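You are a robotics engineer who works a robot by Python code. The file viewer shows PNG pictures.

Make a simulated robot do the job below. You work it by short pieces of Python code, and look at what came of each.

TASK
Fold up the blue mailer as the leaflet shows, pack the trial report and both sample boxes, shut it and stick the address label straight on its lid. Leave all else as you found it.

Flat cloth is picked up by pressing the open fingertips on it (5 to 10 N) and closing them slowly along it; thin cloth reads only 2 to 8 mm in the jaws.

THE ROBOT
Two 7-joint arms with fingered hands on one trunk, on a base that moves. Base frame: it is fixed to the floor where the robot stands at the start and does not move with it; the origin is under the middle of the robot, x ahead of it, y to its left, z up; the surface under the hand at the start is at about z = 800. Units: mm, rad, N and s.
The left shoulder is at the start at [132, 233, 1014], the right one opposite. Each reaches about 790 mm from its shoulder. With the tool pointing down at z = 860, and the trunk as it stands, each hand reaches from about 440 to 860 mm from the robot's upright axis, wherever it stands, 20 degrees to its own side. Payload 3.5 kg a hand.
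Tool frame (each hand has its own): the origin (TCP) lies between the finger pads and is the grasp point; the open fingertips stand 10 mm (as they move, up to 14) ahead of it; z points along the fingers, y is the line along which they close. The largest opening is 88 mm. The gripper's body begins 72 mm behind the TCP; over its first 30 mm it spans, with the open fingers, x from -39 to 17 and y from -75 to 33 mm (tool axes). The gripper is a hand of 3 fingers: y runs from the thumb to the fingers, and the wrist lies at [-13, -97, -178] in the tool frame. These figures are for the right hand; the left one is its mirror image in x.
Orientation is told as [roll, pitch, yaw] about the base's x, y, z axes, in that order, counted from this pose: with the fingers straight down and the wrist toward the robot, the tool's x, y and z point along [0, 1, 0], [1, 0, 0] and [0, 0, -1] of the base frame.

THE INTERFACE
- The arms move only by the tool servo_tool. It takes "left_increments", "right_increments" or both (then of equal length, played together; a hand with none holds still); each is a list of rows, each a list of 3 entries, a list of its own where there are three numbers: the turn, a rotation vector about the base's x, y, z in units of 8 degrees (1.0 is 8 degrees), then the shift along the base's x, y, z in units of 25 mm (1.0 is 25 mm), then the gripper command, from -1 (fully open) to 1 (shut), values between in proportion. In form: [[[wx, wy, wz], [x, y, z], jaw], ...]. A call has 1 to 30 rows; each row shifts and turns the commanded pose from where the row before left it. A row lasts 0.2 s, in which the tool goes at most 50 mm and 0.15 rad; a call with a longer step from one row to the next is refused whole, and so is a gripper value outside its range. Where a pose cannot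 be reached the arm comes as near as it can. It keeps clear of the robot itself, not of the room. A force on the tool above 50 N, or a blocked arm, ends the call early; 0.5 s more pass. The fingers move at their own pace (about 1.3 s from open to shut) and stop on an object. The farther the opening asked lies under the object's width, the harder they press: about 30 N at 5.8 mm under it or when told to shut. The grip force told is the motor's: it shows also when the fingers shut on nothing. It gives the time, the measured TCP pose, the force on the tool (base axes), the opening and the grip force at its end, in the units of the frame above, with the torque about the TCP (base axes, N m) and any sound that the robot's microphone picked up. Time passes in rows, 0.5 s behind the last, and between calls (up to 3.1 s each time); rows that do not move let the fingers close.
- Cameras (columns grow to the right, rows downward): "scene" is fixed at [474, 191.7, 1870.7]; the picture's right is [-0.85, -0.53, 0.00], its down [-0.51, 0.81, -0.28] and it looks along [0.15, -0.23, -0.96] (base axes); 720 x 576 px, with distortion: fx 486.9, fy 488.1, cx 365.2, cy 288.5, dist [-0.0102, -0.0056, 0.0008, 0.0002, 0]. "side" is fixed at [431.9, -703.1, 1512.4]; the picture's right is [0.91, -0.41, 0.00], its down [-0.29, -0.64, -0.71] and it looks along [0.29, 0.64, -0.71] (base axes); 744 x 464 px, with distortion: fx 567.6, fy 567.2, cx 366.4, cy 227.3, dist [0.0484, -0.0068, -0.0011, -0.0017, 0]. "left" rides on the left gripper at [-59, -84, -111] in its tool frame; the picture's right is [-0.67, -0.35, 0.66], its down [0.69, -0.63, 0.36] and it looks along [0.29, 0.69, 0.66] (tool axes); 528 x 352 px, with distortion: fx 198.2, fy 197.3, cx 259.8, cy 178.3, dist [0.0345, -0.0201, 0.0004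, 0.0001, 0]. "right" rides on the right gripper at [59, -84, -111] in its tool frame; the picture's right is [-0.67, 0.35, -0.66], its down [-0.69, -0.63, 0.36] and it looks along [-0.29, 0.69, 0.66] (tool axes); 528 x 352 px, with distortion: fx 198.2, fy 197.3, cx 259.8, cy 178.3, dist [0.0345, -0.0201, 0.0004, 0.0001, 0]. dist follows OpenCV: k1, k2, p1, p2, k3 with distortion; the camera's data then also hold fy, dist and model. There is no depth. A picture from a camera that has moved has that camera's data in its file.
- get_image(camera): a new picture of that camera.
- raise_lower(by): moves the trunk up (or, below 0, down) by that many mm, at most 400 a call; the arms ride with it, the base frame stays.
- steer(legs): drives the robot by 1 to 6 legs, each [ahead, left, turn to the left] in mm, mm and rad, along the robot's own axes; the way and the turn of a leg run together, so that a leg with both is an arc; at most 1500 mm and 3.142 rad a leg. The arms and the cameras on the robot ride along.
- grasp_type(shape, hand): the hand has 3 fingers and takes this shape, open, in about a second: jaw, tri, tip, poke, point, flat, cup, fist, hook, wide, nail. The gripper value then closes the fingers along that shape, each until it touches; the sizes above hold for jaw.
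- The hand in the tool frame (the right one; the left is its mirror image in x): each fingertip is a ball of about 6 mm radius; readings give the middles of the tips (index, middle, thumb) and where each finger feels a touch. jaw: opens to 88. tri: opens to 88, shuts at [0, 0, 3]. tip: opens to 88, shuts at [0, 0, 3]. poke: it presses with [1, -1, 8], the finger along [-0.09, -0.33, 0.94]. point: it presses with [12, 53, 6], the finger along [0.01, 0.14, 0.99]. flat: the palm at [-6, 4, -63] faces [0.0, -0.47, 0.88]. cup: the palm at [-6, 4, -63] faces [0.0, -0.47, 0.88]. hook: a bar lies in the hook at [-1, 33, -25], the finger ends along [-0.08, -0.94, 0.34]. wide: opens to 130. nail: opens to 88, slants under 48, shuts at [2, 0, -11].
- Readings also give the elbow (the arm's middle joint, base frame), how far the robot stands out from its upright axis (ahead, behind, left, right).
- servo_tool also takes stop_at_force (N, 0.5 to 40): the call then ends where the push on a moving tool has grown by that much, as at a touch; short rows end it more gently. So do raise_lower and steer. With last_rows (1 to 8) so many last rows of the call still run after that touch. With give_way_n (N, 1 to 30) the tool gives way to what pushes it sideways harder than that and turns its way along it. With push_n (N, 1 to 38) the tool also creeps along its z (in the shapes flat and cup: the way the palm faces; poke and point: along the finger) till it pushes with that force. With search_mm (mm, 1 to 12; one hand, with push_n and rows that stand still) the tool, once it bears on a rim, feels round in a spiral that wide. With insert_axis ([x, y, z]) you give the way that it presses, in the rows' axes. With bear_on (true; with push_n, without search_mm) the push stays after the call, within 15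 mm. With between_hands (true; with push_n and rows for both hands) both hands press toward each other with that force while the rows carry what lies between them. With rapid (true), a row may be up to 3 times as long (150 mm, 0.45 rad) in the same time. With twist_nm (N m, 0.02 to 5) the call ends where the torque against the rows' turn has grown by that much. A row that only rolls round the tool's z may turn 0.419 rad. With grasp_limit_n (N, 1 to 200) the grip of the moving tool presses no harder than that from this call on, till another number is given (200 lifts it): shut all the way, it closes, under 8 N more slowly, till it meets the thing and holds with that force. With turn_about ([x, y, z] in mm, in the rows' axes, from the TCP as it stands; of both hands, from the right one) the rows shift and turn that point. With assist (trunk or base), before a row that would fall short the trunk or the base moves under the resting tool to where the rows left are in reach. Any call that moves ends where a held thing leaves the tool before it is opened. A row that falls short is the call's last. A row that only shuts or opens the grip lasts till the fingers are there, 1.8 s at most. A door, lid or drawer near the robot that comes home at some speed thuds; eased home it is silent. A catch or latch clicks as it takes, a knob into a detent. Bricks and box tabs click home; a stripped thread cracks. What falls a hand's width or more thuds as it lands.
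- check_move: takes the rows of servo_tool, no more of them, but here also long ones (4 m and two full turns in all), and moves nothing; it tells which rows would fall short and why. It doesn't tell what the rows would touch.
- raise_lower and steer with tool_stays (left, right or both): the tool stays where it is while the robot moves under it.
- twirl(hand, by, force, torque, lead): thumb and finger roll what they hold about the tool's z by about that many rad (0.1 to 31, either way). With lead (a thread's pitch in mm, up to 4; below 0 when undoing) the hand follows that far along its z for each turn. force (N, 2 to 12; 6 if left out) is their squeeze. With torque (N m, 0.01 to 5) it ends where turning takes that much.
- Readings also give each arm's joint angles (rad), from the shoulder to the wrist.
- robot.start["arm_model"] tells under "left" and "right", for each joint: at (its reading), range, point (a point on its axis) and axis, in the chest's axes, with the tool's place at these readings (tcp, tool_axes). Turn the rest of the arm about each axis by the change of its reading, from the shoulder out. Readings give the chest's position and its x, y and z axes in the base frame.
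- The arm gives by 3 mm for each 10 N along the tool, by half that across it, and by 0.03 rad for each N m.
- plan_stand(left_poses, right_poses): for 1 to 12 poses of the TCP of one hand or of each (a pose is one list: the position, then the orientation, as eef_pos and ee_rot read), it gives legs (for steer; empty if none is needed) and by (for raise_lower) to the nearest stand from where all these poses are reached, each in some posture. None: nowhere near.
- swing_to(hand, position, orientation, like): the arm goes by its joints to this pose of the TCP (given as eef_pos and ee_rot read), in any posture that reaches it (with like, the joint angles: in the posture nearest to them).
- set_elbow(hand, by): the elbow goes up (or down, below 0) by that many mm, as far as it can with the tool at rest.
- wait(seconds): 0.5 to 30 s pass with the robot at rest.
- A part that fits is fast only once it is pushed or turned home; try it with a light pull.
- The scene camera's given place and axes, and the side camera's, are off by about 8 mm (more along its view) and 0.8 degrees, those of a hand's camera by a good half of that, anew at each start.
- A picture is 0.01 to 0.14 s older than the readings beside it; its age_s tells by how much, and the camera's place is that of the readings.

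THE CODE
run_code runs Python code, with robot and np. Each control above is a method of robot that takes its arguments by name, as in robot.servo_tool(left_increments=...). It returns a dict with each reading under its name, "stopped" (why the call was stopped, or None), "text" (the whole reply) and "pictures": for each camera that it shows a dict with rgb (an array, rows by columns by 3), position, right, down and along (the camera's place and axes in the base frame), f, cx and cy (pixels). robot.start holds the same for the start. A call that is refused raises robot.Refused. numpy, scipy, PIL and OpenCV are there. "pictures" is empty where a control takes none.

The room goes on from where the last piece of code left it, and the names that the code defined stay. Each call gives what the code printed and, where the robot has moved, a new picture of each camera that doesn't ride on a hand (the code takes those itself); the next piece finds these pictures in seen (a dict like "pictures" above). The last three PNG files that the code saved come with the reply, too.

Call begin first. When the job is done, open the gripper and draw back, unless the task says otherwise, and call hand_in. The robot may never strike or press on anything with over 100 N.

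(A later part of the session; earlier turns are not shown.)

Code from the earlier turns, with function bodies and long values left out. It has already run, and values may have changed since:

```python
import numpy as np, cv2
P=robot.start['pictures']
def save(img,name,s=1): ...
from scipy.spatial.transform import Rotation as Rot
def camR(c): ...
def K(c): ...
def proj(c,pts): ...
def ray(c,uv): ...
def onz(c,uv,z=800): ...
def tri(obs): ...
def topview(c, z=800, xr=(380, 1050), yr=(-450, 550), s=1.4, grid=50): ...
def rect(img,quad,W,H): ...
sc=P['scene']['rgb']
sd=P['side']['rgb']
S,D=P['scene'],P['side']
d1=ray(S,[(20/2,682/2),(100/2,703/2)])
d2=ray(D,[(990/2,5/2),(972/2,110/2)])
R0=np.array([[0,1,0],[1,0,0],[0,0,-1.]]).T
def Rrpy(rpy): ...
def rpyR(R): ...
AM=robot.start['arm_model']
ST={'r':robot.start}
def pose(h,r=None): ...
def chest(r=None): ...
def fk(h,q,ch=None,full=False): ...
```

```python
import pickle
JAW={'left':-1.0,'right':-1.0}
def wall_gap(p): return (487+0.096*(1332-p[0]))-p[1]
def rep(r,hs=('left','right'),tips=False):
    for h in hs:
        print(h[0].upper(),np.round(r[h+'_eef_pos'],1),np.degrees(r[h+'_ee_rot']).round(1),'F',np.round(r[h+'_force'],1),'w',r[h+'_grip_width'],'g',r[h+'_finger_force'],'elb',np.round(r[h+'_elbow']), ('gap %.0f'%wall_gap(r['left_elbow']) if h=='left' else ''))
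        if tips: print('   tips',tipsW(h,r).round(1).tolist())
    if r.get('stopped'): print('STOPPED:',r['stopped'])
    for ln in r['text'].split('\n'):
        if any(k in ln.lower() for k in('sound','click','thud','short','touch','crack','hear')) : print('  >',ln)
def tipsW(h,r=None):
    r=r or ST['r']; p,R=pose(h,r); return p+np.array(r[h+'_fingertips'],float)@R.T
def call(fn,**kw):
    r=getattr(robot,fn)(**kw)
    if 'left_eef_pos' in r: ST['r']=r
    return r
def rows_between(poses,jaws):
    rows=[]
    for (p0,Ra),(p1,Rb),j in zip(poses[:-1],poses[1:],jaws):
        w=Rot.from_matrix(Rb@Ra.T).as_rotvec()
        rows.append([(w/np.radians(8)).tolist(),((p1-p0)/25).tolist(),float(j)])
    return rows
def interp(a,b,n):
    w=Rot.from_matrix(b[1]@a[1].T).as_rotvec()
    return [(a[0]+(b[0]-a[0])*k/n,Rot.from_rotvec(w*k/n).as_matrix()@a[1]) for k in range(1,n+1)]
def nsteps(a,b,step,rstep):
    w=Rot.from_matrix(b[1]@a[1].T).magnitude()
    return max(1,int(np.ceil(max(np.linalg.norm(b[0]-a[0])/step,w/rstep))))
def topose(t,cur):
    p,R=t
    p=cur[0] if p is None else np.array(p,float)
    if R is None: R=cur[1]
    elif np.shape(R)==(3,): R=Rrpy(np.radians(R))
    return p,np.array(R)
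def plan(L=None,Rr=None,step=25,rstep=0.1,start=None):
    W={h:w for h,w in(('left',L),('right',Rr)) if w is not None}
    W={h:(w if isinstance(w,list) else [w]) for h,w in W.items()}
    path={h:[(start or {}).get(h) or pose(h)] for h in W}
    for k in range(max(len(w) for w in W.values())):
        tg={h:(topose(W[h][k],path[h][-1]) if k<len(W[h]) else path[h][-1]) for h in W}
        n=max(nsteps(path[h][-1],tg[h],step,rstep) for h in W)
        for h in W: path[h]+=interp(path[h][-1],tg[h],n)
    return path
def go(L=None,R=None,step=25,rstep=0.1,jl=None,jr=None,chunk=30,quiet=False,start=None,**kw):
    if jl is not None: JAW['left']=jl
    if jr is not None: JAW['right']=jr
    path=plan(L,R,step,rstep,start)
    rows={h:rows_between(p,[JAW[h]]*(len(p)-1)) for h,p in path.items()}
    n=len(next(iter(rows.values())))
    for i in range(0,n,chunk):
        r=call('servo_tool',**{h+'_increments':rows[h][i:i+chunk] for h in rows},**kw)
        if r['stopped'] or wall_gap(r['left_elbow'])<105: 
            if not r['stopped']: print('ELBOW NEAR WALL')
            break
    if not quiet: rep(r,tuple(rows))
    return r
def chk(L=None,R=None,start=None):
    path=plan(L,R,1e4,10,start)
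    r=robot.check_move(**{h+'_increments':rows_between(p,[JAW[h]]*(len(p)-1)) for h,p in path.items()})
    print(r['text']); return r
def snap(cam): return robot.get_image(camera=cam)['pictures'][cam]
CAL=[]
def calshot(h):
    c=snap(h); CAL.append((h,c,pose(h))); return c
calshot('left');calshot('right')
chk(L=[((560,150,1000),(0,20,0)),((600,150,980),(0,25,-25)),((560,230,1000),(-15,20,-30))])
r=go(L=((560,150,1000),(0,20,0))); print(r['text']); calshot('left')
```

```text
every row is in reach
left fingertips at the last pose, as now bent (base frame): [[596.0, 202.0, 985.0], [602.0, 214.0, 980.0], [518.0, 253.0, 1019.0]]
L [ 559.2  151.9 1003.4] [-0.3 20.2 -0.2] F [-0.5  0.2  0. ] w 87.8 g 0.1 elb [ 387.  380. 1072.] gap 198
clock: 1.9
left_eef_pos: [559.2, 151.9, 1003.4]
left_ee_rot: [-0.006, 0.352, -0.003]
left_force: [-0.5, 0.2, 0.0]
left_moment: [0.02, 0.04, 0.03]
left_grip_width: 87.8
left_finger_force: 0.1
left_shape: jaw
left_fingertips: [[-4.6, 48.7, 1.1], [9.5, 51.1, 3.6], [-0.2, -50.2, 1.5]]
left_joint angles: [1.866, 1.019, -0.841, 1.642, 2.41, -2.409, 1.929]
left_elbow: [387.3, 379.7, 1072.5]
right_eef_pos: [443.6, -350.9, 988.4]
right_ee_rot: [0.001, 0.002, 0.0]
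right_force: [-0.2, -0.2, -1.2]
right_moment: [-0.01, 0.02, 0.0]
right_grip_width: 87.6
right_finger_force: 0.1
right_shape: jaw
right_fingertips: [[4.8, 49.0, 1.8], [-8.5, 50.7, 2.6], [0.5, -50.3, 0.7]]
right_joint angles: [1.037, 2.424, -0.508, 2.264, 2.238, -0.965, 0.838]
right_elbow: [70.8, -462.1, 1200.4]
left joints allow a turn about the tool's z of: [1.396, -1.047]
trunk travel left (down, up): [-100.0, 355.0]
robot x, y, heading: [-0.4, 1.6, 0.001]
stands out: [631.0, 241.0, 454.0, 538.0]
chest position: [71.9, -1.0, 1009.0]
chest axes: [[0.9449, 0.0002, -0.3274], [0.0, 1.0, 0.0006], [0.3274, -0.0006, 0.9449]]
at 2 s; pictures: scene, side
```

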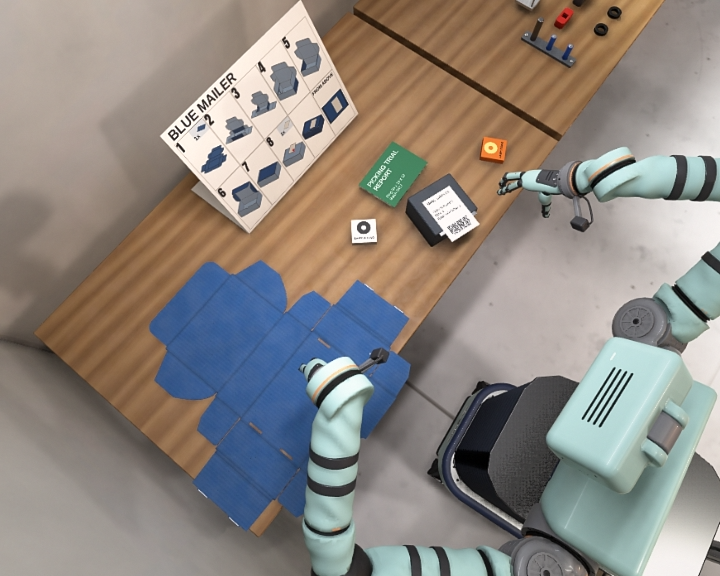

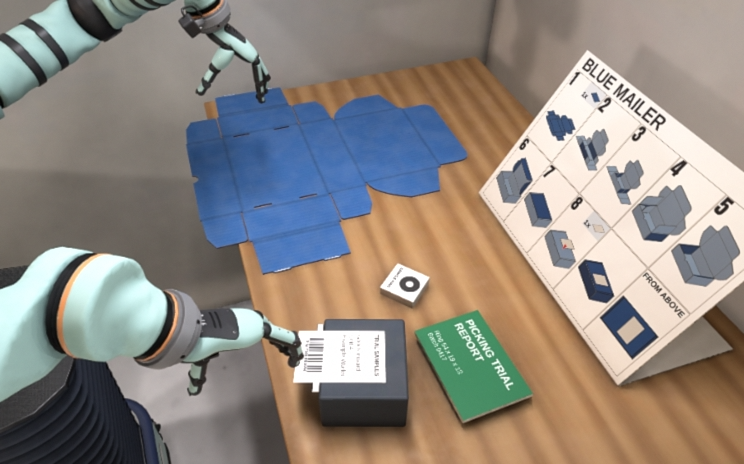

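```python
for t in [((620,150,960),(0,25,-30)),((700,200,980),(0,20,-50)),((600,120,950),(0,0,-20)),((520,60,950),(0,10,15)),((480,280,1000),(0,0,-35))]:
    r=go(L=t,chunk=4)
    if r['stopped'] or wall_gap(r['left_elbow'])<130: break
    calshot('left')
for t in [((520,-200,1020),(0,10,0)),((600,-100,1000),(0,20,25)),((680,-60,980),(0,10,50)),((600,-30,960),(0,0,60)),((540,-250,1020),(0,20,-15))]:
    r=go(R=t)
    if r['stopped']: break
    calshot('right')
ims=[c['rgb'] for h,c,p in CAL]
while len(ims)%3: ims.append(np.zeros_like(ims[0]))
save(np.vstack([np.hstack(ims[i:i+3]) for i in range(0,len(ims),3)]),'cal.png',0.9)
```

```text
L [621.1 147.1 959.2] [  0.   24.6 -29.7] F [-0.4 -0.2 -0.5] w 87.8 g 0.1 elb [ 421.  328. 1021.] gap 246
L [700.4 202.6 979.6] [  0.2  20.3 -50. ] F [0.3 0.8 1. ] w 87.8 g 0.1 elb [ 428.  267. 1060.] gap 307
L [596.6 119.4 950.5] [  0.3  -0.3 -20. ] F [-1.1 -0.6  0.9] w 87.8 g 0.1 elb [396. 367. 961.] gap 210
L [520.6  58.4 949.9] [-0.2 10.3 14.9] F [0.7 0.8 0.8] w 87.8 g 0.0 elb [ 410.  338. 1080.] gap 238
ELBOW NEAR WALL
L [488.3 238.3 988.9] [ -1.    1.7 -25.5] F [ 0.8 -0.8 -0.4] w 87.8 g 0.0 elb [306. 481. 984.] gap 104
R [ 517.  -199.7 1019.9] [-0.1  9.9 -0.2] F [-0.9 -0.3  0.2] w 87.7 g 0.1 elb [ 224. -394. 1229.] 
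R [ 544.  -168.7 1014.1] [-0.7 13.2  7.7] F [-0.2 -0.7  0.3] w 87.7 g 0.1 elb [ 303. -399. 1154.] 
  > right hand out of reach, approached as far as the arm can: row 3 (row 3: joint 2 at its end (1 is at the shoulder); short by 21.0 mm and 0.07 rad)
R [ 545.6 -168.5 1014.2] [-0.5 12.8  8.3] F [-0.7 -0.1  0.7] w 87.7 g 0.1 elb [ 304. -400. 1157.] 
  > right hand out of reach, approached as far as the arm can: row 1 (row 1: joint 2 at its end (1 is at the shoulder); short by 21.0 mm and 0.087 rad)
R [ 547.4 -166.7 1012.8] [-0.3 12.3  8.9] F [-0.7  0.3  0.7] w 87.7 g 0.0 elb [ 306. -400. 1156.] 
  > right hand out of reach, approached as far as the arm can: row 1 (row 1: joint 2 at its end (1 is at the shoulder); short by 14.0 mm and 0.07 rad)
R [ 539.3 -250.1 1020.7] [  0.3  20.2 -14.8] F [ 0.2 -0.6 -0.5] w 87.7 g 0.0 elb [ 281. -425. 1159.]
at 21 s; pictures: scene, side, cal.png
```

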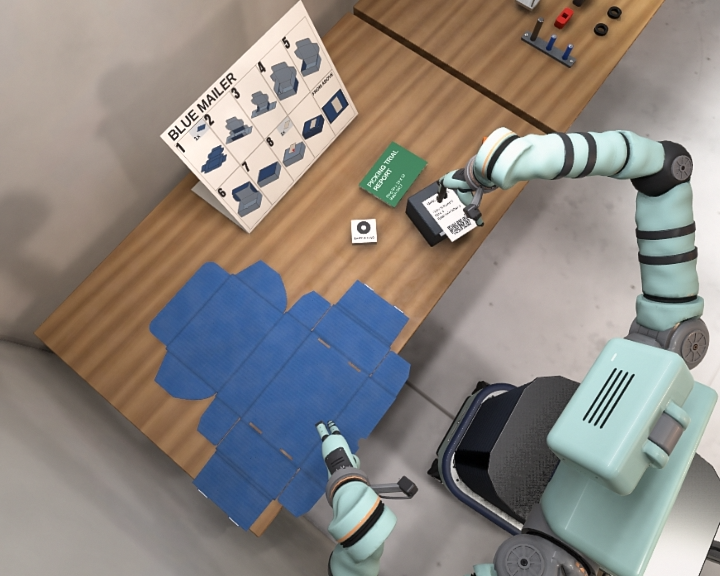

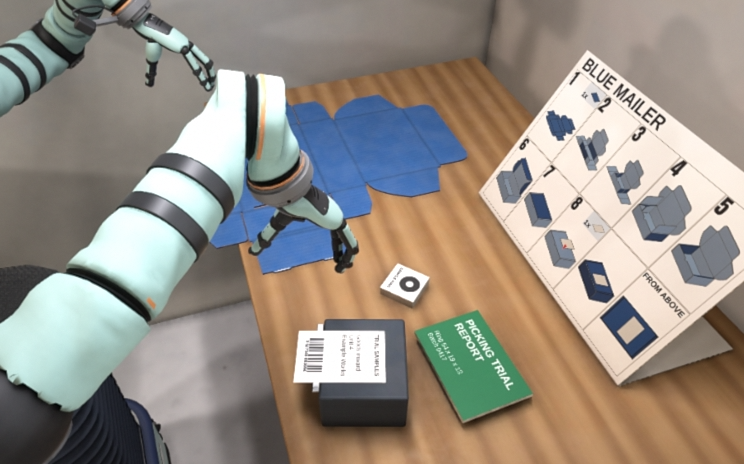

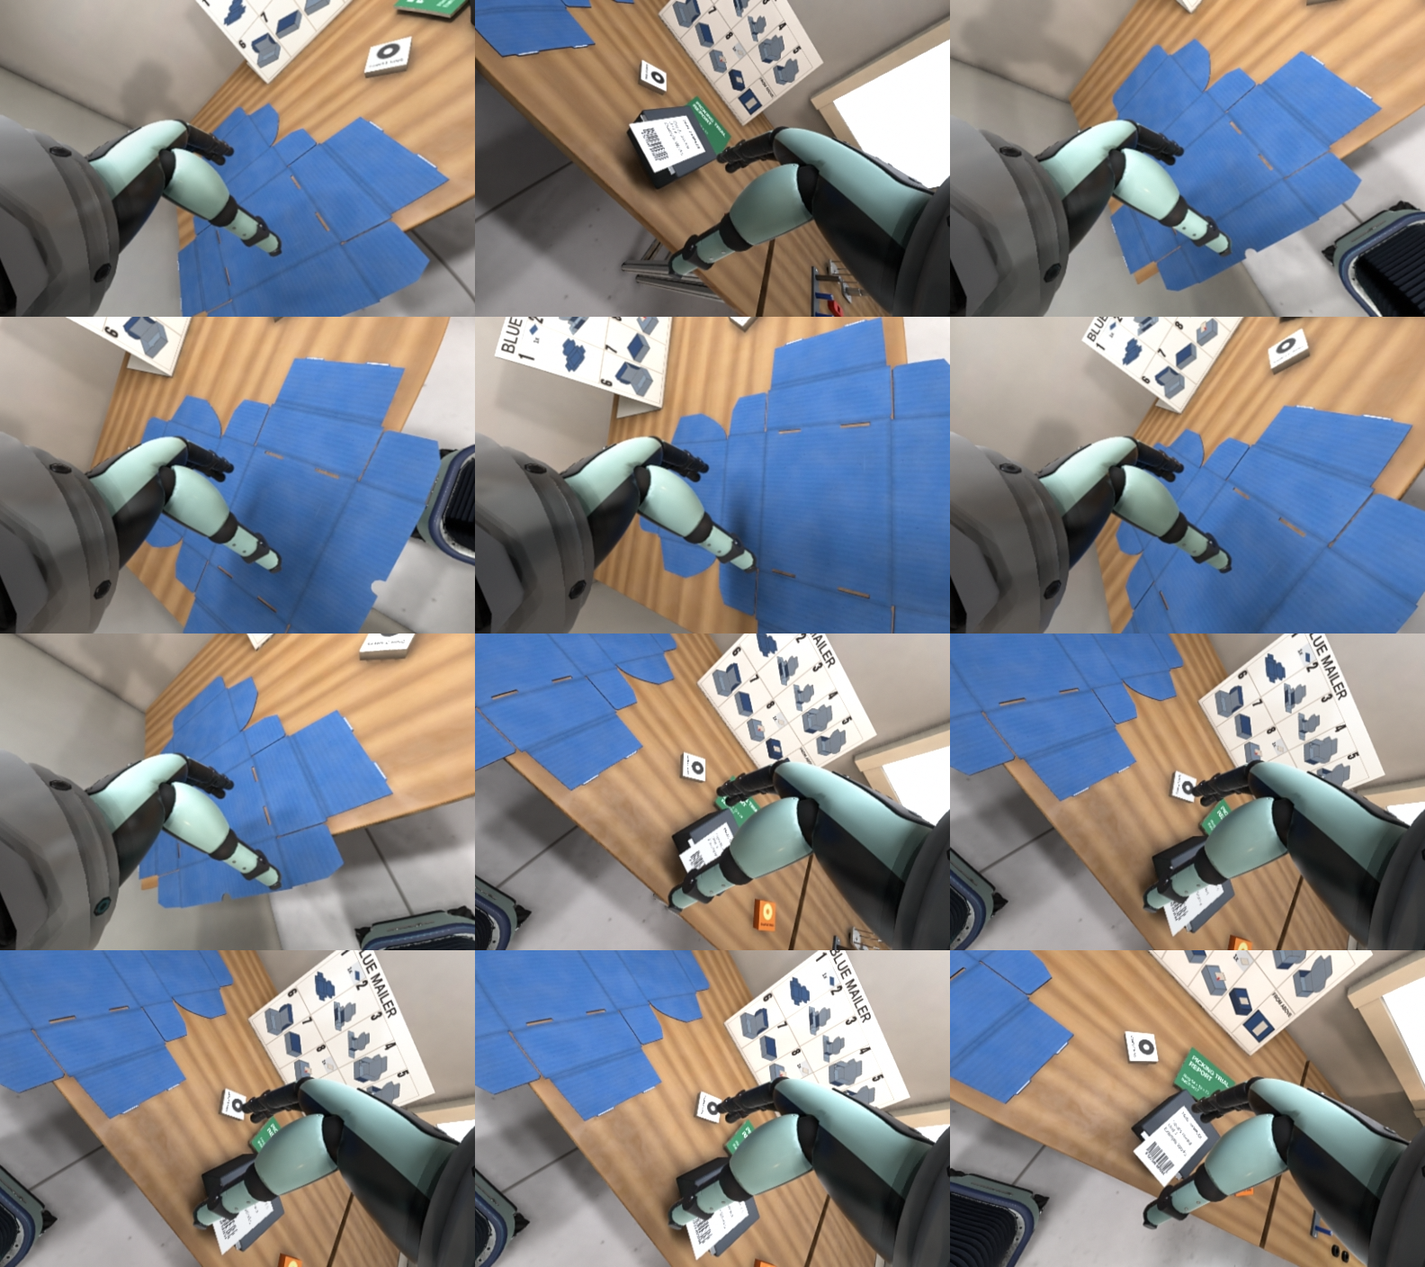

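```python
def go(L=None,R=None,step=25,rstep=0.1,jl=None,jr=None,chunk=30,quiet=False,start=None,**kw):
    if jl is not None: JAW['left']=jl
    if jr is not None: JAW['right']=jr
    path=plan(L,R,step,rstep,start)
    rows={h:rows_between(p,[JAW[h]]*(len(p)-1)) for h,p in path.items()}
    n=len(next(iter(rows.values())))
    for i in range(0,n,chunk):
        g0=wall_gap(ST['r']['left_elbow'])
        r=call('servo_tool',**{h+'_increments':rows[h][i:i+chunk] for h in rows},**kw)
        g=wall_gap(r['left_elbow']); r['bad']=bool(r['stopped']) or 'out of reach' in r['text']
        if g<125 and g<g0-2: print('ELBOW NEAR WALL'); r['bad']=True
        if r['bad']: break
    if not quiet or r['bad']: rep(r,tuple(rows))
    return r
go(L=((600,150,990),(0,10,-25)),chunk=3)
LIM=np.array(AM['left']['range'])
_A={h:np.array(AM[h]['axis'])/np.linalg.norm(AM[h]['axis'],axis=1)[:,None] for h in AM}
_Pn={h:np.array(AM[h]['point']) for h in AM}
def skew(a): return np.array([[0,-a[2],a[1]],[a[2],0,-a[0]],[-a[1],a[0],0]])
_K={h:[skew(a) for a in _A[h]] for h in AM}; _K2={h:[k@k for k in _K[h]] for h in AM}
_TA={h:Rot.from_matrix(np.array(AM[h]['tool_axes']).T).as_matrix() for h in AM}
def fk(h,q,ch=None,full=False):
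    cp,cR=ch or chest(); m=AM[h]
    R=cR;t=cp+cR@np.array([5.4,0.5,-2.6]); pts=[];axs=[]
    for i in range(7):
        p=_Pn[h][i]; pts.append(R@p+t);axs.append(R@_A[h][i]); d=q[i]-m['at'][i]
        Ri=np.eye(3)+np.sin(d)*_K[h][i]+(1-np.cos(d))*_K2[h][i]
        t=t+R@(p-Ri@p);R=R@Ri
    p=R@np.array(m['tcp'])+t; Rt=R@_TA[h]
    return (p,Rt,np.array(pts),np.array(axs)) if full else (p,Rt)
def logR(R):
    c=np.clip((np.trace(R)-1)/2,-1,1);a=np.arccos(c);v=np.array([R[2,1]-R[1,2],R[0,2]-R[2,0],R[1,0]-R[0,1]])
    return v*0.5 if a<1e-4 else v*a/(2*np.sin(a)+1e-12)
def ik(h,p,R,q0,ch=None,it=60,cen=0.0):
    q=np.array(q0,float); ch=ch or chest()
    for k in range(it):
        pp,RR,pts,ax=fk(h,q,ch,True)
        e=np.r_[(p-pp)/300,logR(R@RR.T)]
        if np.linalg.norm(e)<1e-3 and (cen==0 or k>8): break
        J=np.vstack([np.cross(ax,pp-pts).T/300,ax.T])
        for _ in range(3):
            Ji=J.T@np.linalg.inv(J@J.T+1e-3*np.eye(6)); dq=Ji@e
            if cen and k<8:
                g=np.where(q<LIM[:,0]+.35,LIM[:,0]+.35-q,0)+np.where(q>LIM[:,1]-.35,LIM[:,1]-.35-q,0); dq=dq+cen*(g-Ji@J@g)
            blk=((q<=LIM[:,0]+1e-6)&(dq<0))|((q>=LIM[:,1]-1e-6)&(dq>0))
            if not blk.any(): break
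            J=J.copy();J[:,blk]=0
        dq*=min(1,0.4/np.abs(dq).max()); q=np.clip(q+dq,LIM[:,0],LIM[:,1])
    return q,np.linalg.norm(e),pts
rng=np.random.default_rng(0)
def families(h,p,R,n=60,ch=None):
    out=[]
    for i in range(n):
        q,e,pts=ik(h,np.array(p,float),R,rng.uniform(LIM[:,0],LIM[:,1]),ch)
        if e<2e-3: out.append((q,pts[3],np.minimum(q-LIM[:,0],LIM[:,1]-q).min()))
    return out
print(ST['r']['left_joint angles'],ST['r']['right_joint angles'])
F=families('right',(600,-100,1000),Rrpy(np.radians([0,10,25])))
for q,el,m in sorted(F,key=lambda a:(np.sign(a[0][5]),a[0][1])): print(q.round(2),el.round(),round(m,2))
```

```text
L [600.  149.8 992.1] [  0.2  10.4 -25.2] F [0.1 0.  0.3] w 87.8 g 0.1 elb [ 402.  367. 1010.] gap 209
[1.648, 0.874, -0.513, 1.599, 2.112, -2.334, 1.33] [-0.723, 2.442, 1.491, 1.538, 2.464, -1.936, 1.606]
[ 2.01 -0.39  1.08  1.57  0.34 -2.84  0.46] [364. -31. 998.] 0.01
[ 2.85 -0.24  2.44  1.56 -1.27 -1.53 -0.56] [ 285.  -21. 1181.] 0.12
[ 2.91 -0.17  2.56  1.55 -1.41 -1.41 -0.58] [ 280.  -34. 1202.] 0.0
[ 2.91 -0.17  2.57  1.55 -1.42 -1.41 -0.58] [ 279.  -34. 1202.] 0.0
[ 1.64  0.56 -0.29  1.55  2.23 -2.86  1.72] [ 433. -286.  973.] 0.0
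[ 1.64  0.56 -0.29  1.55  2.23 -2.86  1.72] [ 433. -286.  973.] 0.0
[ 1.67  0.64 -0.39  1.55  2.14 -2.63  1.57] [ 430. -304.  988.] 0.23
[ 1.68  0.67 -0.42  1.55  2.12 -2.57  1.53] [ 429. -309.  993.] 0.29
[ 1.7   0.72 -0.5   1.55  2.1  -2.45  1.47] [ 426. -321. 1005.] 0.42
[ 1.73  0.76 -0.55  1.55  2.09 -2.37  1.43] [ 424. -328. 1014.] 0.5
[ 2.91  0.78 -2.56  1.55  2.86 -0.86  0.37] [ 303. -270. 1269.] 0.0
[ 1.81  0.86 -0.73  1.56  2.09 -2.15  1.33] [ 415. -346. 1042.] 0.71
[ 1.83  0.89 -0.78  1.56  2.09 -2.1   1.31] [ 413. -350. 1050.] 0.76
[ 2.62  1.01 -2.03  1.57  2.4  -1.17  0.8 ] [ 339. -336. 1215.] 0.35
[ 2.6   1.02 -2.    1.57  2.38 -1.18  0.81] [ 341. -338. 1212.] 0.37
[ 2.48  1.05 -1.82  1.57  2.31 -1.3   0.9 ] [ 353. -351. 1191.] 0.48
[ 2.41  1.06 -1.7   1.57  2.26 -1.38  0.95] [ 360. -356. 1176.] 0.56
[ 2.34  1.06 -1.59  1.57  2.23 -1.45  0.99] [ 366. -360. 1163.] 0.63
[ 2.02 -0.4   1.11  1.57  0.96  2.79  1.08] [ 362.  -29. 1001.] 0.0
[ 2.   -0.39  1.07  1.57  0.92  2.86  1.03] [364. -32. 997.] 0.0
[ 2.   -0.39  1.07  1.57  0.92  2.86  1.03] [364. -32. 997.] 0.0
[ 2.   -0.39  1.07  1.57  0.92  2.86  1.03] [365. -33. 997.] 0.0
[ 2.   -0.39  1.07  1.57  0.92  2.86  1.03] [365. -33. 997.] 0.0
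[ 2.88 -0.21  2.49  1.56  0.95  1.48  1.71] [ 283.  -26. 1190.] 0.07
[ 1.64  0.58 -0.31  1.55  2.85  2.81  2.33] [ 432. -290.  976.] 0.01
[ 1.72  0.76 -0.55  1.55 -2.84  2.38  2.79] [ 424. -327. 1013.] 0.02
[ 1.75  0.8  -0.61  1.55 -2.73  2.29  2.86] [ 421. -335. 1023.] 0.13
[ 1.77  0.82 -0.66  1.56 -2.66  2.24  2.91] [ 419. -339. 1030.] 0.09
[ 1.79  0.84 -0.69  1.56 -2.61  2.2   2.94] [ 418. -342. 1035.] 0.06
[ 2.66  0.99 -2.1   1.57 -1.31  1.12 -2.99] [ 335. -330. 1223.] 0.01
[ 2.23  1.06 -1.43  1.57 -1.87  1.56 -3.  ] [ 376. -364. 1143.] 0.0
[ 2.23  1.06 -1.43  1.57 -1.86  1.56 -3.  ] [ 376. -364. 1143.] 0.0
[ 2.23  1.06 -1.43  1.57 -1.86  1.55 -3.  ] [ 376. -364. 1143.] 0.0
[ 2.26  1.06 -1.48  1.57 -1.83  1.52 -2.99] [ 373. -363. 1149.] 0.01
at 23 s; pictures: scene, side
```

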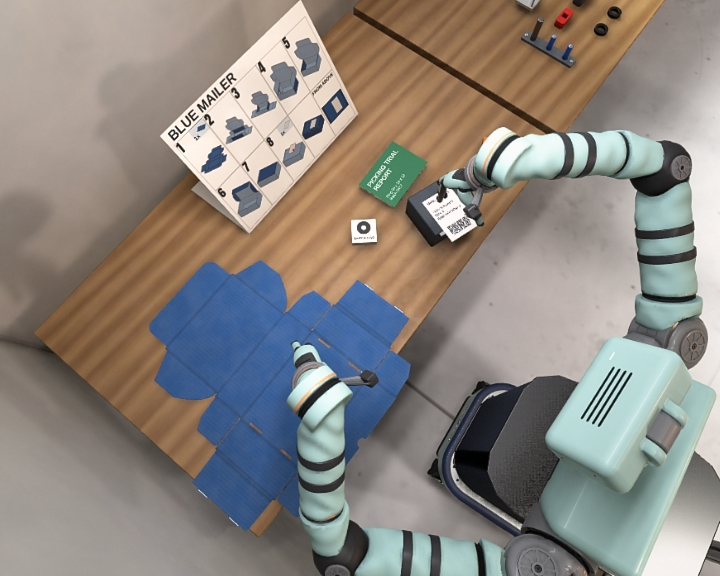

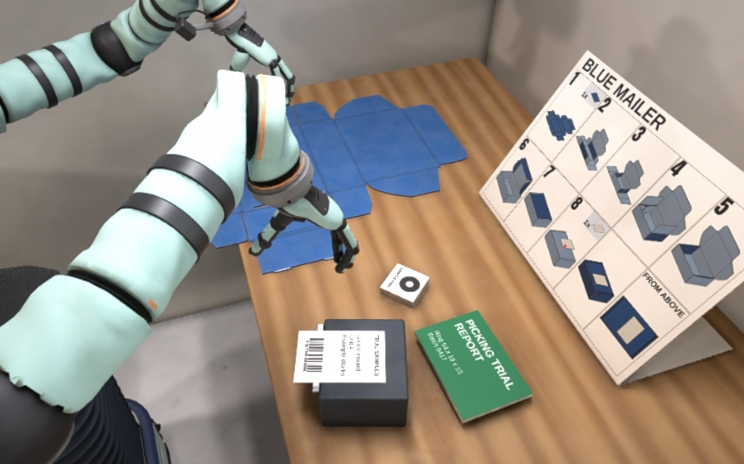

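```python
def swingpath(h,q1,q0=None,n=8):
    q0=np.array(ST['r'][h+'_joint angles'] if q0 is None else q0)
    for s in np.linspace(0,1,n+1):
        p,R,pts,ax=fk(h,q0+(q1-q0)*s,full=True); print(round(s,2),p.round(),np.degrees(rpyR(R)).round(),'elb',pts[3].round(),'wr',pts[6].round())
q1,e,_=ik('right',np.array([540,-280,1100.]),Rrpy(np.radians([0,0,10])),[1.9,1.0,-0.9,1.6,2.1,-2.1,1.3]);print(q1.round(2),e)
swingpath('right',q1)
```

```text
[ 1.87  1.49 -0.7   1.77  2.3  -2.07  1.3 ] 0.0003490551869459908
0.0 [ 540. -249. 1019.] [  0.  20. -15.] elb [ 285. -424. 1152.] wr [ 523. -259. 1167.]
0.12 [ 528. -315. 1069.] [ -2.  12. -20.] elb [ 238. -445. 1173.] wr [ 492. -310. 1213.]
0.25 [ 507. -374. 1099.] [ -0.   7. -25.] elb [ 198. -469. 1170.] wr [ 458. -365. 1239.]
0.38 [ 489. -417. 1106.] [  3.   4. -26.] elb [ 172. -492. 1149.] wr [ 432. -412. 1244.]
0.5 [ 484. -438. 1097.] [  7.   4. -24.] elb [ 166. -510. 1119.] wr [ 423. -442. 1232.]
0.62 [ 494. -431. 1082.] [ 10.   4. -19.] elb [ 183. -519. 1090.] wr [ 431. -447. 1216.]
0.75 [ 513. -397. 1074.] [ 10.   4. -11.] elb [ 216. -517. 1074.] wr [ 452. -423. 1208.]
0.88 [ 532. -343. 1080.] [ 7.  2. -0.] elb [ 256. -502. 1077.] wr [ 472. -373. 1214.]
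1.0 [ 540. -280. 1100.] [-0.  0. 10.] elb [ 292. -475. 1101.] wr [ 479. -304. 1234.]
at 23 s; pictures: none, as the robot has not moved
```

```python
r=call('swing_to',hand='right',position=[540,-280,1100],orientation=np.radians([0,0,10]).tolist(),like=q1.tolist()); rep(r); print(r['right_joint angles'])
r=go(L=((600,250,1080),(0,10,-25)),chunk=3)
for t in [((600,-130,1020),(0,20,25)),((680,-60,980),(0,10,50)),((600,-20,960),(0,0,60)),((560,-50,950),(-20,10,20)),((620,-250,1030),(0,10,0))]:
    r=go(R=t)
    if r['bad']: break
    calshot('right')
print(len(CAL))
```

```text
L [599.9 149.9 992.1] [  0.1  10.2 -25.3] F [0.  0.3 0.5] w 87.8 g 0.1 elb [ 406.  365. 1011.] gap 211
R [ 540.6 -279.9 1099.9] [0.1 0.3 9.8] F [-0.4  0.   0. ] w 87.7 g 0.1 elb [ 287. -477. 1107.] 
[1.897, 1.499, -0.733, 1.772, 2.304, -2.054, 1.299]
L [ 598.6  248.4 1077.8] [  0.1   9.6 -24.9] F [-0.3 -0.2 -0.2] w 87.8 g 0.0 elb [ 374.  405. 1067.] gap 174
R [ 599.5 -130.6 1019.4] [ 0.1 19.5 25.3] F [-0.7  0.   0.4] w 87.7 g 0.1 elb [ 401. -351. 1096.] 
R [680.9 -59.9 979.8] [ 0.  10.1 49.9] F [0.1 0.  0.2] w 87.7 g 0.1 elb [ 430. -265. 1050.] 
R [599.1 -20.4 960.6] [-0.1  0.2 59.9] F [-0.3 -0.1 -0.4] w 87.7 g 0.0 elb [ 418. -317.  995.] 
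R [558.2 -49.  950.4] [-20.    9.6  20.1] F [ 0.4 -0.2 -1.4] w 87.7 g 0.0 elb [ 416. -304. 1088.] 
R [ 622.5 -251.7 1029. ] [ 0.1 10.3  0.3] F [-1.3 -0.6 -0.3] w 87.7 g 0.2 elb [ 350. -426. 1094.] 
17
at 40 s; pictures: scene, side
```

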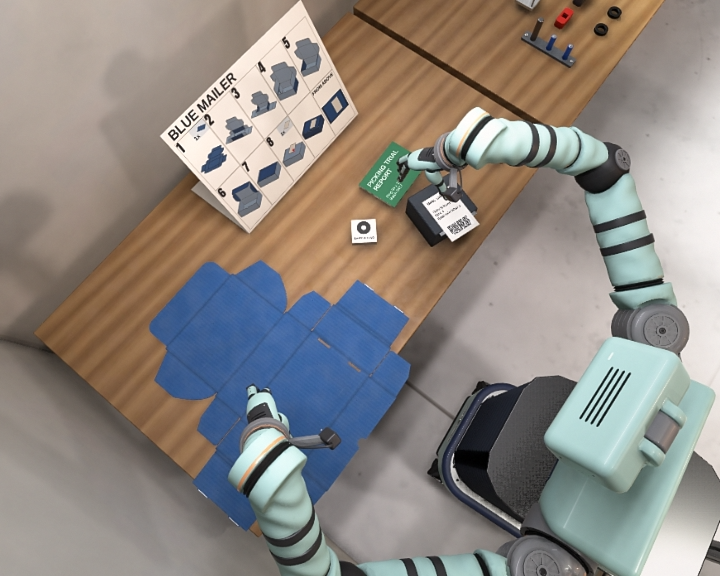

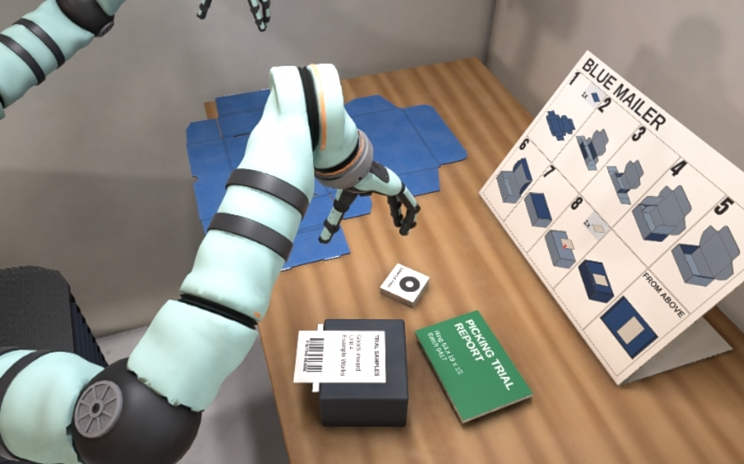

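```python
from scipy.optimize import least_squares
S0=seen['scene']; D0=P['side']
VIEWS=[('scene',S0),('side',D0),('scene',P['scene'])]+[(h,c) for h,c,p in CAL]
COR={k:np.zeros(6) for k in('scene','side','left','right')}
def fix(name,c,cor=None):
    if c.get('fixed'): c=c['raw']
    v=(cor or COR)[name]; R=camR(c); U,_,Vt=np.linalg.svd(R); R=U@Vt
    Rn=Rot.from_rotvec(v[3:]).as_matrix()@R
    d=dict(c); d['position']=c['position']+R.T@v[:3]; d['right'],d['down'],d['along']=Rn; d['fixed']=True; d['raw']=c
    return d
def patch(c,p,e1,e2,half,s):
    g=np.arange(-half,half+1e-6,s); A,B=np.meshgrid(g,g)
    uv=proj(c,p+A[...,None]*e1+B[...,None]*e2).reshape(len(g),len(g),2).astype(np.float32)
    im=cv2.remap(c['rgb'],uv[...,0],uv[...,1],cv2.INTER_CUBIC,borderMode=cv2.BORDER_REPLICATE).astype(np.float32)
    return im
tp=[(110,462),(92,668),(330,470),(331,528),(319,648),(307,702),(222,463),(200,688),(345,371),(278,185),(378,157),(680,185),(767,235),(668,402),(773,438),(665,506),(770,520),(878,538),(858,743),(650,560),(638,678),(400,70),(672,95),(233,385),(635,728),(755,745),(740,810)]
ex,ey,ez=np.eye(3)
FE=[dict(p=np.array([1050-i/1.4,550-j/1.4,800.]),e=(ex,ey),k='b') for j,i in tp]
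for uv,z in [((727/2,455/2),818),((760/2,345/2),808),((795/2,380/2),808),((870/2,390/2),870),((986/2,296/2),818)]:
    FE.append(dict(p=onz(S0,[uv],z)[0],e=(ex,ey),k='o'))
a=np.array([1100,-55,1060.]);b=np.array([945,-42,800.]);cc=onz(S0,[(358,113.5)],800)[0]
e1=(cc-b)/np.linalg.norm(cc-b); e2=(a-b)-e1*((a-b)@e1); e2/=np.linalg.norm(e2); nn=np.cross(e1,e2)
for uv in [(360,295),(420,240),(470,187),(525,135),(573,85),(442,385),(490,335),(540,285),(428,320),(492,397),(538,348),(478,258),(525,208),(627,255),(670,210),(400,215),(460,160),(348,268)]:
    d=ray(S0,[np.array(uv)/2])[0]; FE.append(dict(p=S0['position']+d*((b-S0['position'])@nn)/(d@nn),e=(e1,e2),k='l'))
for f in FE: f['uv']=proj(S0,f['p'])[0]
def prep(im):
    im=cv2.GaussianBlur(im,(0,0),1.5); return im-im.mean((0,1))
def match(search,thr):
    obs=[]; V=[fix(n,c) for n,c in VIEWS]
    for fi,f in enumerate(FE):
        e1,e2=f['e']; nn=np.cross(e1,e2); d=ray(V[0],[f['uv']])[0]; p=V[0]['position']+d*((f['p']-V[0]['position'])@nn)/(d@nn)
        T=prep(patch(V[0],p,e1,e2,22,1)); obs.append((0,fi,f['uv']))
        for vi in range(1,len(V)):
            c=V[vi]; uv=proj(c,p)[0]; H,W=c['rgb'].shape[:2]; dd=p-c['position']
            if dd@c['along']<80 or not(15<uv[0]<W-15 and 15<uv[1]<H-15) or abs(dd@nn)/np.linalg.norm(dd)<0.4: continue
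            I=prep(patch(c,p,e1,e2,22+search,1)); m=cv2.matchTemplate(I,T,cv2.TM_CCOEFF_NORMED)
            i,j=np.unravel_index(m.argmax(),m.shape)
            if m[i,j]<thr or i in(0,m.shape[0]-1) or j in(0,m.shape[1]-1): continue
            di=0.5*(m[i-1,j]-m[i+1,j])/(m[i-1,j]-2*m[i,j]+m[i+1,j]); dj=0.5*(m[i,j-1]-m[i,j+1])/(m[i,j-1]-2*m[i,j]+m[i,j+1])
            obs.append((vi,fi,proj(c,p+(j+dj-search)*e1+(i+di-search)*e2)[0]))
    return obs
names=['scene','side','left','right']
def BA(obs,zfix=None):
    vi=np.array([o[0] for o in obs]);fi=np.array([o[1] for o in obs]);uv=np.array([o[2] for o in obs])
    P0=np.array([f['p'] for f in FE]); isb=np.array([f['k']=='b' for f in FE])
    def un(x):
        cor={n:x[6*i:6*i+6]*[1,1,1,.001,.001,.001] for i,n in enumerate(names)}; pts=x[25:].reshape(-1,3); return cor,x[24],pts
    def res(x,only=False):
        cor,zb,pts=un(x); r=np.zeros((len(obs),2))
        for k,(n,c) in enumerate(VIEWS):
            m=vi==k
            if m.any(): r[m]=proj(fix(n,c,cor),pts[fi[m]])-uv[m]
        if only: return r
        return np.r_[r.ravel()/0.5,x[:24]/np.repeat([8,12,8,12,4,7,4,7],3),(pts[isb,2]-zb)*2,((pts-P0)/100).ravel(),0 if zfix is None else (zb-zfix)*5]
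    x0=np.r_[np.concatenate([COR[n]*[1,1,1,1000,1000,1000] for n in names]),P0[isb,2].mean(),P0.ravel()]
    s=least_squares(res,x0,loss='soft_l1',max_nfev=25); cor,zb,pts=un(s.x); r=np.linalg.norm(res(s.x,True),axis=1)
    COR.update(cor)
    for f,p in zip(FE,pts): f['p']=p
    print(len(obs),'zb',zb.round(1),'med',np.median(r).round(2),[ (int((vi==k).sum()),round(float(np.median(r[vi==k])),1)) if (vi==k).any() else 0 for k in range(len(VIEWS))])
for se,th in((30,.85),(10,.85),(6,.85)): BA(match(se,th))
for n in names: print(n,COR[n][:3].round(1),np.degrees(COR[n][3:]).round(2))
print([f['p'].round(1).tolist() for f in FE if f['k']=='o'])
```

```text
433 zb 802.8 med 0.4 [(50, 0.1), (38, 0.2), (38, 0.1), (20, 0.4), (11, 0.6), (15, 0.6), (17, 0.5), (20, 0.5), (21, 0.4), (15, 0.3), (22, 0.2), (24, 0.6), (24, 1.5), (24, 0.6), (9, 1.1), (23, 0.3), (14, 0.7), (11, 1.0), (14, 0.6), (23, 0.5)]
431 zb 803.0 med 0.41 [(50, 0.1), (38, 0.2), (37, 0.1), (19, 0.4), (11, 0.6), (15, 0.6), (17, 0.5), (21, 0.4), (22, 0.4), (15, 0.3), (22, 0.2), (24, 0.6), (24, 1.5), (24, 0.6), (9, 1.1), (23, 0.4), (14, 0.6), (11, 1.0), (13, 0.6), (22, 0.5)]
430 zb 803.0 med 0.41 [(50, 0.1), (38, 0.2), (37, 0.1), (19, 0.4), (11, 0.6), (15, 0.6), (17, 0.5), (21, 0.4), (22, 0.4), (15, 0.3), (21, 0.2), (24, 0.6), (24, 1.5), (24, 0.6), (9, 1.1), (23, 0.4), (14, 0.6), (11, 1.0), (13, 0.6), (22, 0.5)]
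scene [ 3.7  2.2 -5.6] [-0.47  0.25  0.54]
side [-6.  -7.8 11.7] [-0.22  0.3   0.7 ]
left [-3.3  5.4 -7.3] [-0.12 -0.11  0.42]
right [-2.5 -2.2  4.3] [-0.29  0.44  0.16]
[[723.8, -193.3, 818.4], [768.2, -335.6, 820.1], [707.4, -318.4, 820.6], [610.1, -303.8, 919.3], [569.2, -542.4, 823.8]]
at 40 s; pictures: none, as the robot has not moved
```

```python
def snap(cam): return fix(cam,robot.get_image(camera=cam)['pictures'][cam])
def Rz(a): return Rot.from_euler('z',a,degrees=True).as_matrix()
def planeview(c,o,e_up,e_left,ur,vr,s=2,grid=20,lab=2):
    W=int((vr[1]-vr[0])*s);H=int((ur[1]-ur[0])*s)
    jj,ii=np.meshgrid(np.arange(W),np.arange(H)); U=ur[1]-ii/s;V=vr[1]-jj/s
    cs=c if isinstance(c,list) else [c]; ims=[]
    for c in cs:
        uv=proj(c,np.array(o)+U[...,None]*e_up+V[...,None]*e_left).reshape(H,W,2).astype(np.float32)
        ims.append(cv2.remap(c['rgb'],uv[...,0],uv[...,1],cv2.INTER_CUBIC))
    im=np.median(ims,0).astype(np.uint8).copy()
    if grid:
        us=range(int(np.ceil(ur[0]/grid))*grid,int(ur[1])+1,grid); vs=range(int(np.ceil(vr[0]/grid))*grid,int(vr[1])+1,grid)
        for x in us:
            i=int(round((ur[1]-x)*s))
            if x%(grid*lab)==0: cv2.putText(im,str(x),(2,i+4),0,0.4,(255,255,0),1)
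            for y in vs: cv2.drawMarker(im,(int(round((vr[1]-y)*s)),i),(255,255,0),cv2.MARKER_CROSS,3,1)
        for y in vs:
            if y%(grid*lab)==0: cv2.putText(im,str(y),(int(round((vr[1]-y)*s))-10,12),0,0.4,(255,255,0),1)
    return im
B=[f['p'] for f in FE]
print([np.round(b[:2],1).tolist() for b in B[:27]])
Rb=Rz(-5.4)
save(planeview([fix('scene',S0),fix('scene',P['scene']),fix('side',D0)],[628,197,803],Rb[:,0],Rb[:,1],(-170,400),(-300,300),2.5),'blank.png')
```

```text
[[718.6, 469.0], [571.4, 480.3], [714.6, 311.6], [673.0, 310.4], [587.0, 318.1], [548.3, 326.2], [718.0, 388.7], [557.5, 402.8], [785.9, 301.7], [918.5, 350.8], [939.4, 280.2], [922.4, 62.7], [887.3, 0.2], [766.3, 69.1], [741.4, -5.6], [691.7, 71.4], [682.5, -4.6], [670.2, -81.4], [522.5, -68.7], [652.4, 81.9], [567.8, 89.8], [1002.4, 264.9], [987.1, 69.2], [774.8, 381.7], [531.7, 91.6], [521.0, 4.9], [477.0, 14.7]]
at 40 s; pictures: blank.png
```

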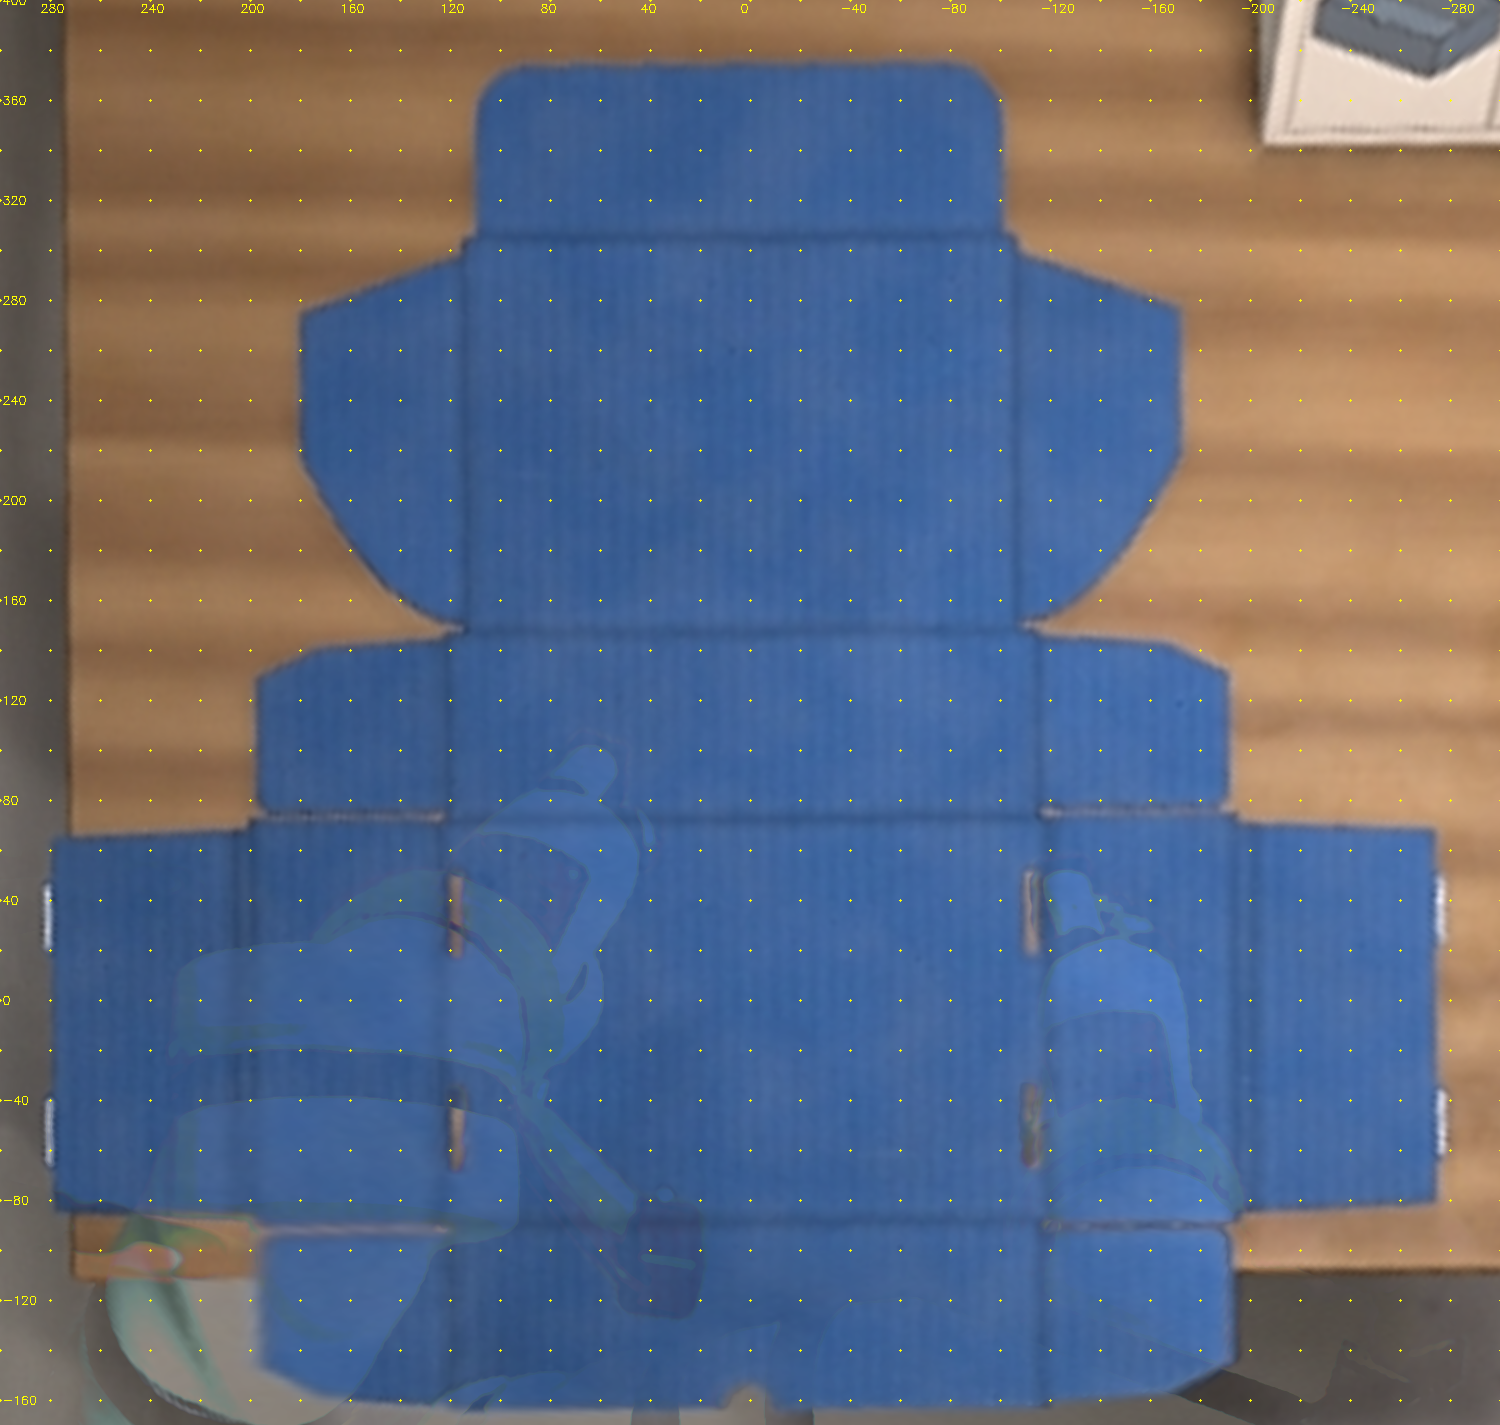

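```python
go(R=((620,-230,1060),(0,0,-10)))
def crop(c,p,half=110,out=400):
    uv=proj(c,p)[0]; d=(np.array(p)-c['position'])@c['along']; h=half*c['f']/d
    M=np.array([[out/(2*h),0,-(uv[0]-h)*out/(2*h)],[0,out/(2*h),-(uv[1]-h)*out/(2*h)]])
    return cv2.warpAffine(c['rgb'],M,(out,out),flags=cv2.INTER_CUBIC),M
ims=[];SH={}
for sh,j in [('point',-1),('flat',-1),('wide',-1),('hook',-1),('poke',-1),('nail',0),('jaw',1),('jaw',-1)]:
    r=call('grasp_type',shape=sh,hand='right')
    if j>-1: r=call('servo_tool',right_increments=[[[0,0,0],[0,0,0],j]]*2)
    print(sh,j,r['right_fingertips'],r['right_grip_width']); p,R=pose('right')
    c=snap('side'); c2=snap('scene'); SH[(sh,j)]=(c,c2,p,R,r['right_fingertips'])
    ims.append(crop(c,p+R@[0,-20,-60],130,380)[0])
save(np.vstack([np.hstack(ims[:4]),np.hstack(ims[4:])]),'shapes.png')
```

```text
R [ 619.7 -229.5 1061.3] [ 0.2 -0.2 -9.9] F [-0.1 -0.4  0.6] w 87.7 g 0.0 elb [ 351. -417. 1109.] 
point -1 [[13.2, 57.3, -1.8], [-7.7, -6.8, -43.4], [16.3, 28.8, -23.0]] 0.4
flat -1 [[9.3, 79.6, -19.1], [-8.9, 85.0, -11.9], [35.4, 47.3, -39.1]] 80.5
wide -1 [[4.8, 70.8, -13.1], [-8.6, 73.8, -10.9], [7.1, -64.1, -6.7]] 108.2
hook -1 [[7.3, 28.4, -13.4], [-8.6, 31.9, -8.2], [41.3, 40.5, -34.9]] 40.0
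poke -1 [[1.0, 2.2, 3.0], [-7.2, -3.6, -35.0], [11.4, 1.3, -31.5]] 0.0
nail 0 [[-0.7, 28.7, -9.6], [-8.1, -3.1, -38.8], [0.9, -27.9, -10.2]] 42.6
jaw 1 [[2.9, 2.2, 2.9], [-9.2, 1.1, 1.9], [-1.1, -4.3, 1.2]] 0.0
jaw -1 [[5.0, 45.6, 2.5], [-8.7, 46.3, 3.7], [1.2, -46.8, 2.0]] 82.4
at 57 s; pictures: scene, side, shapes.png
```

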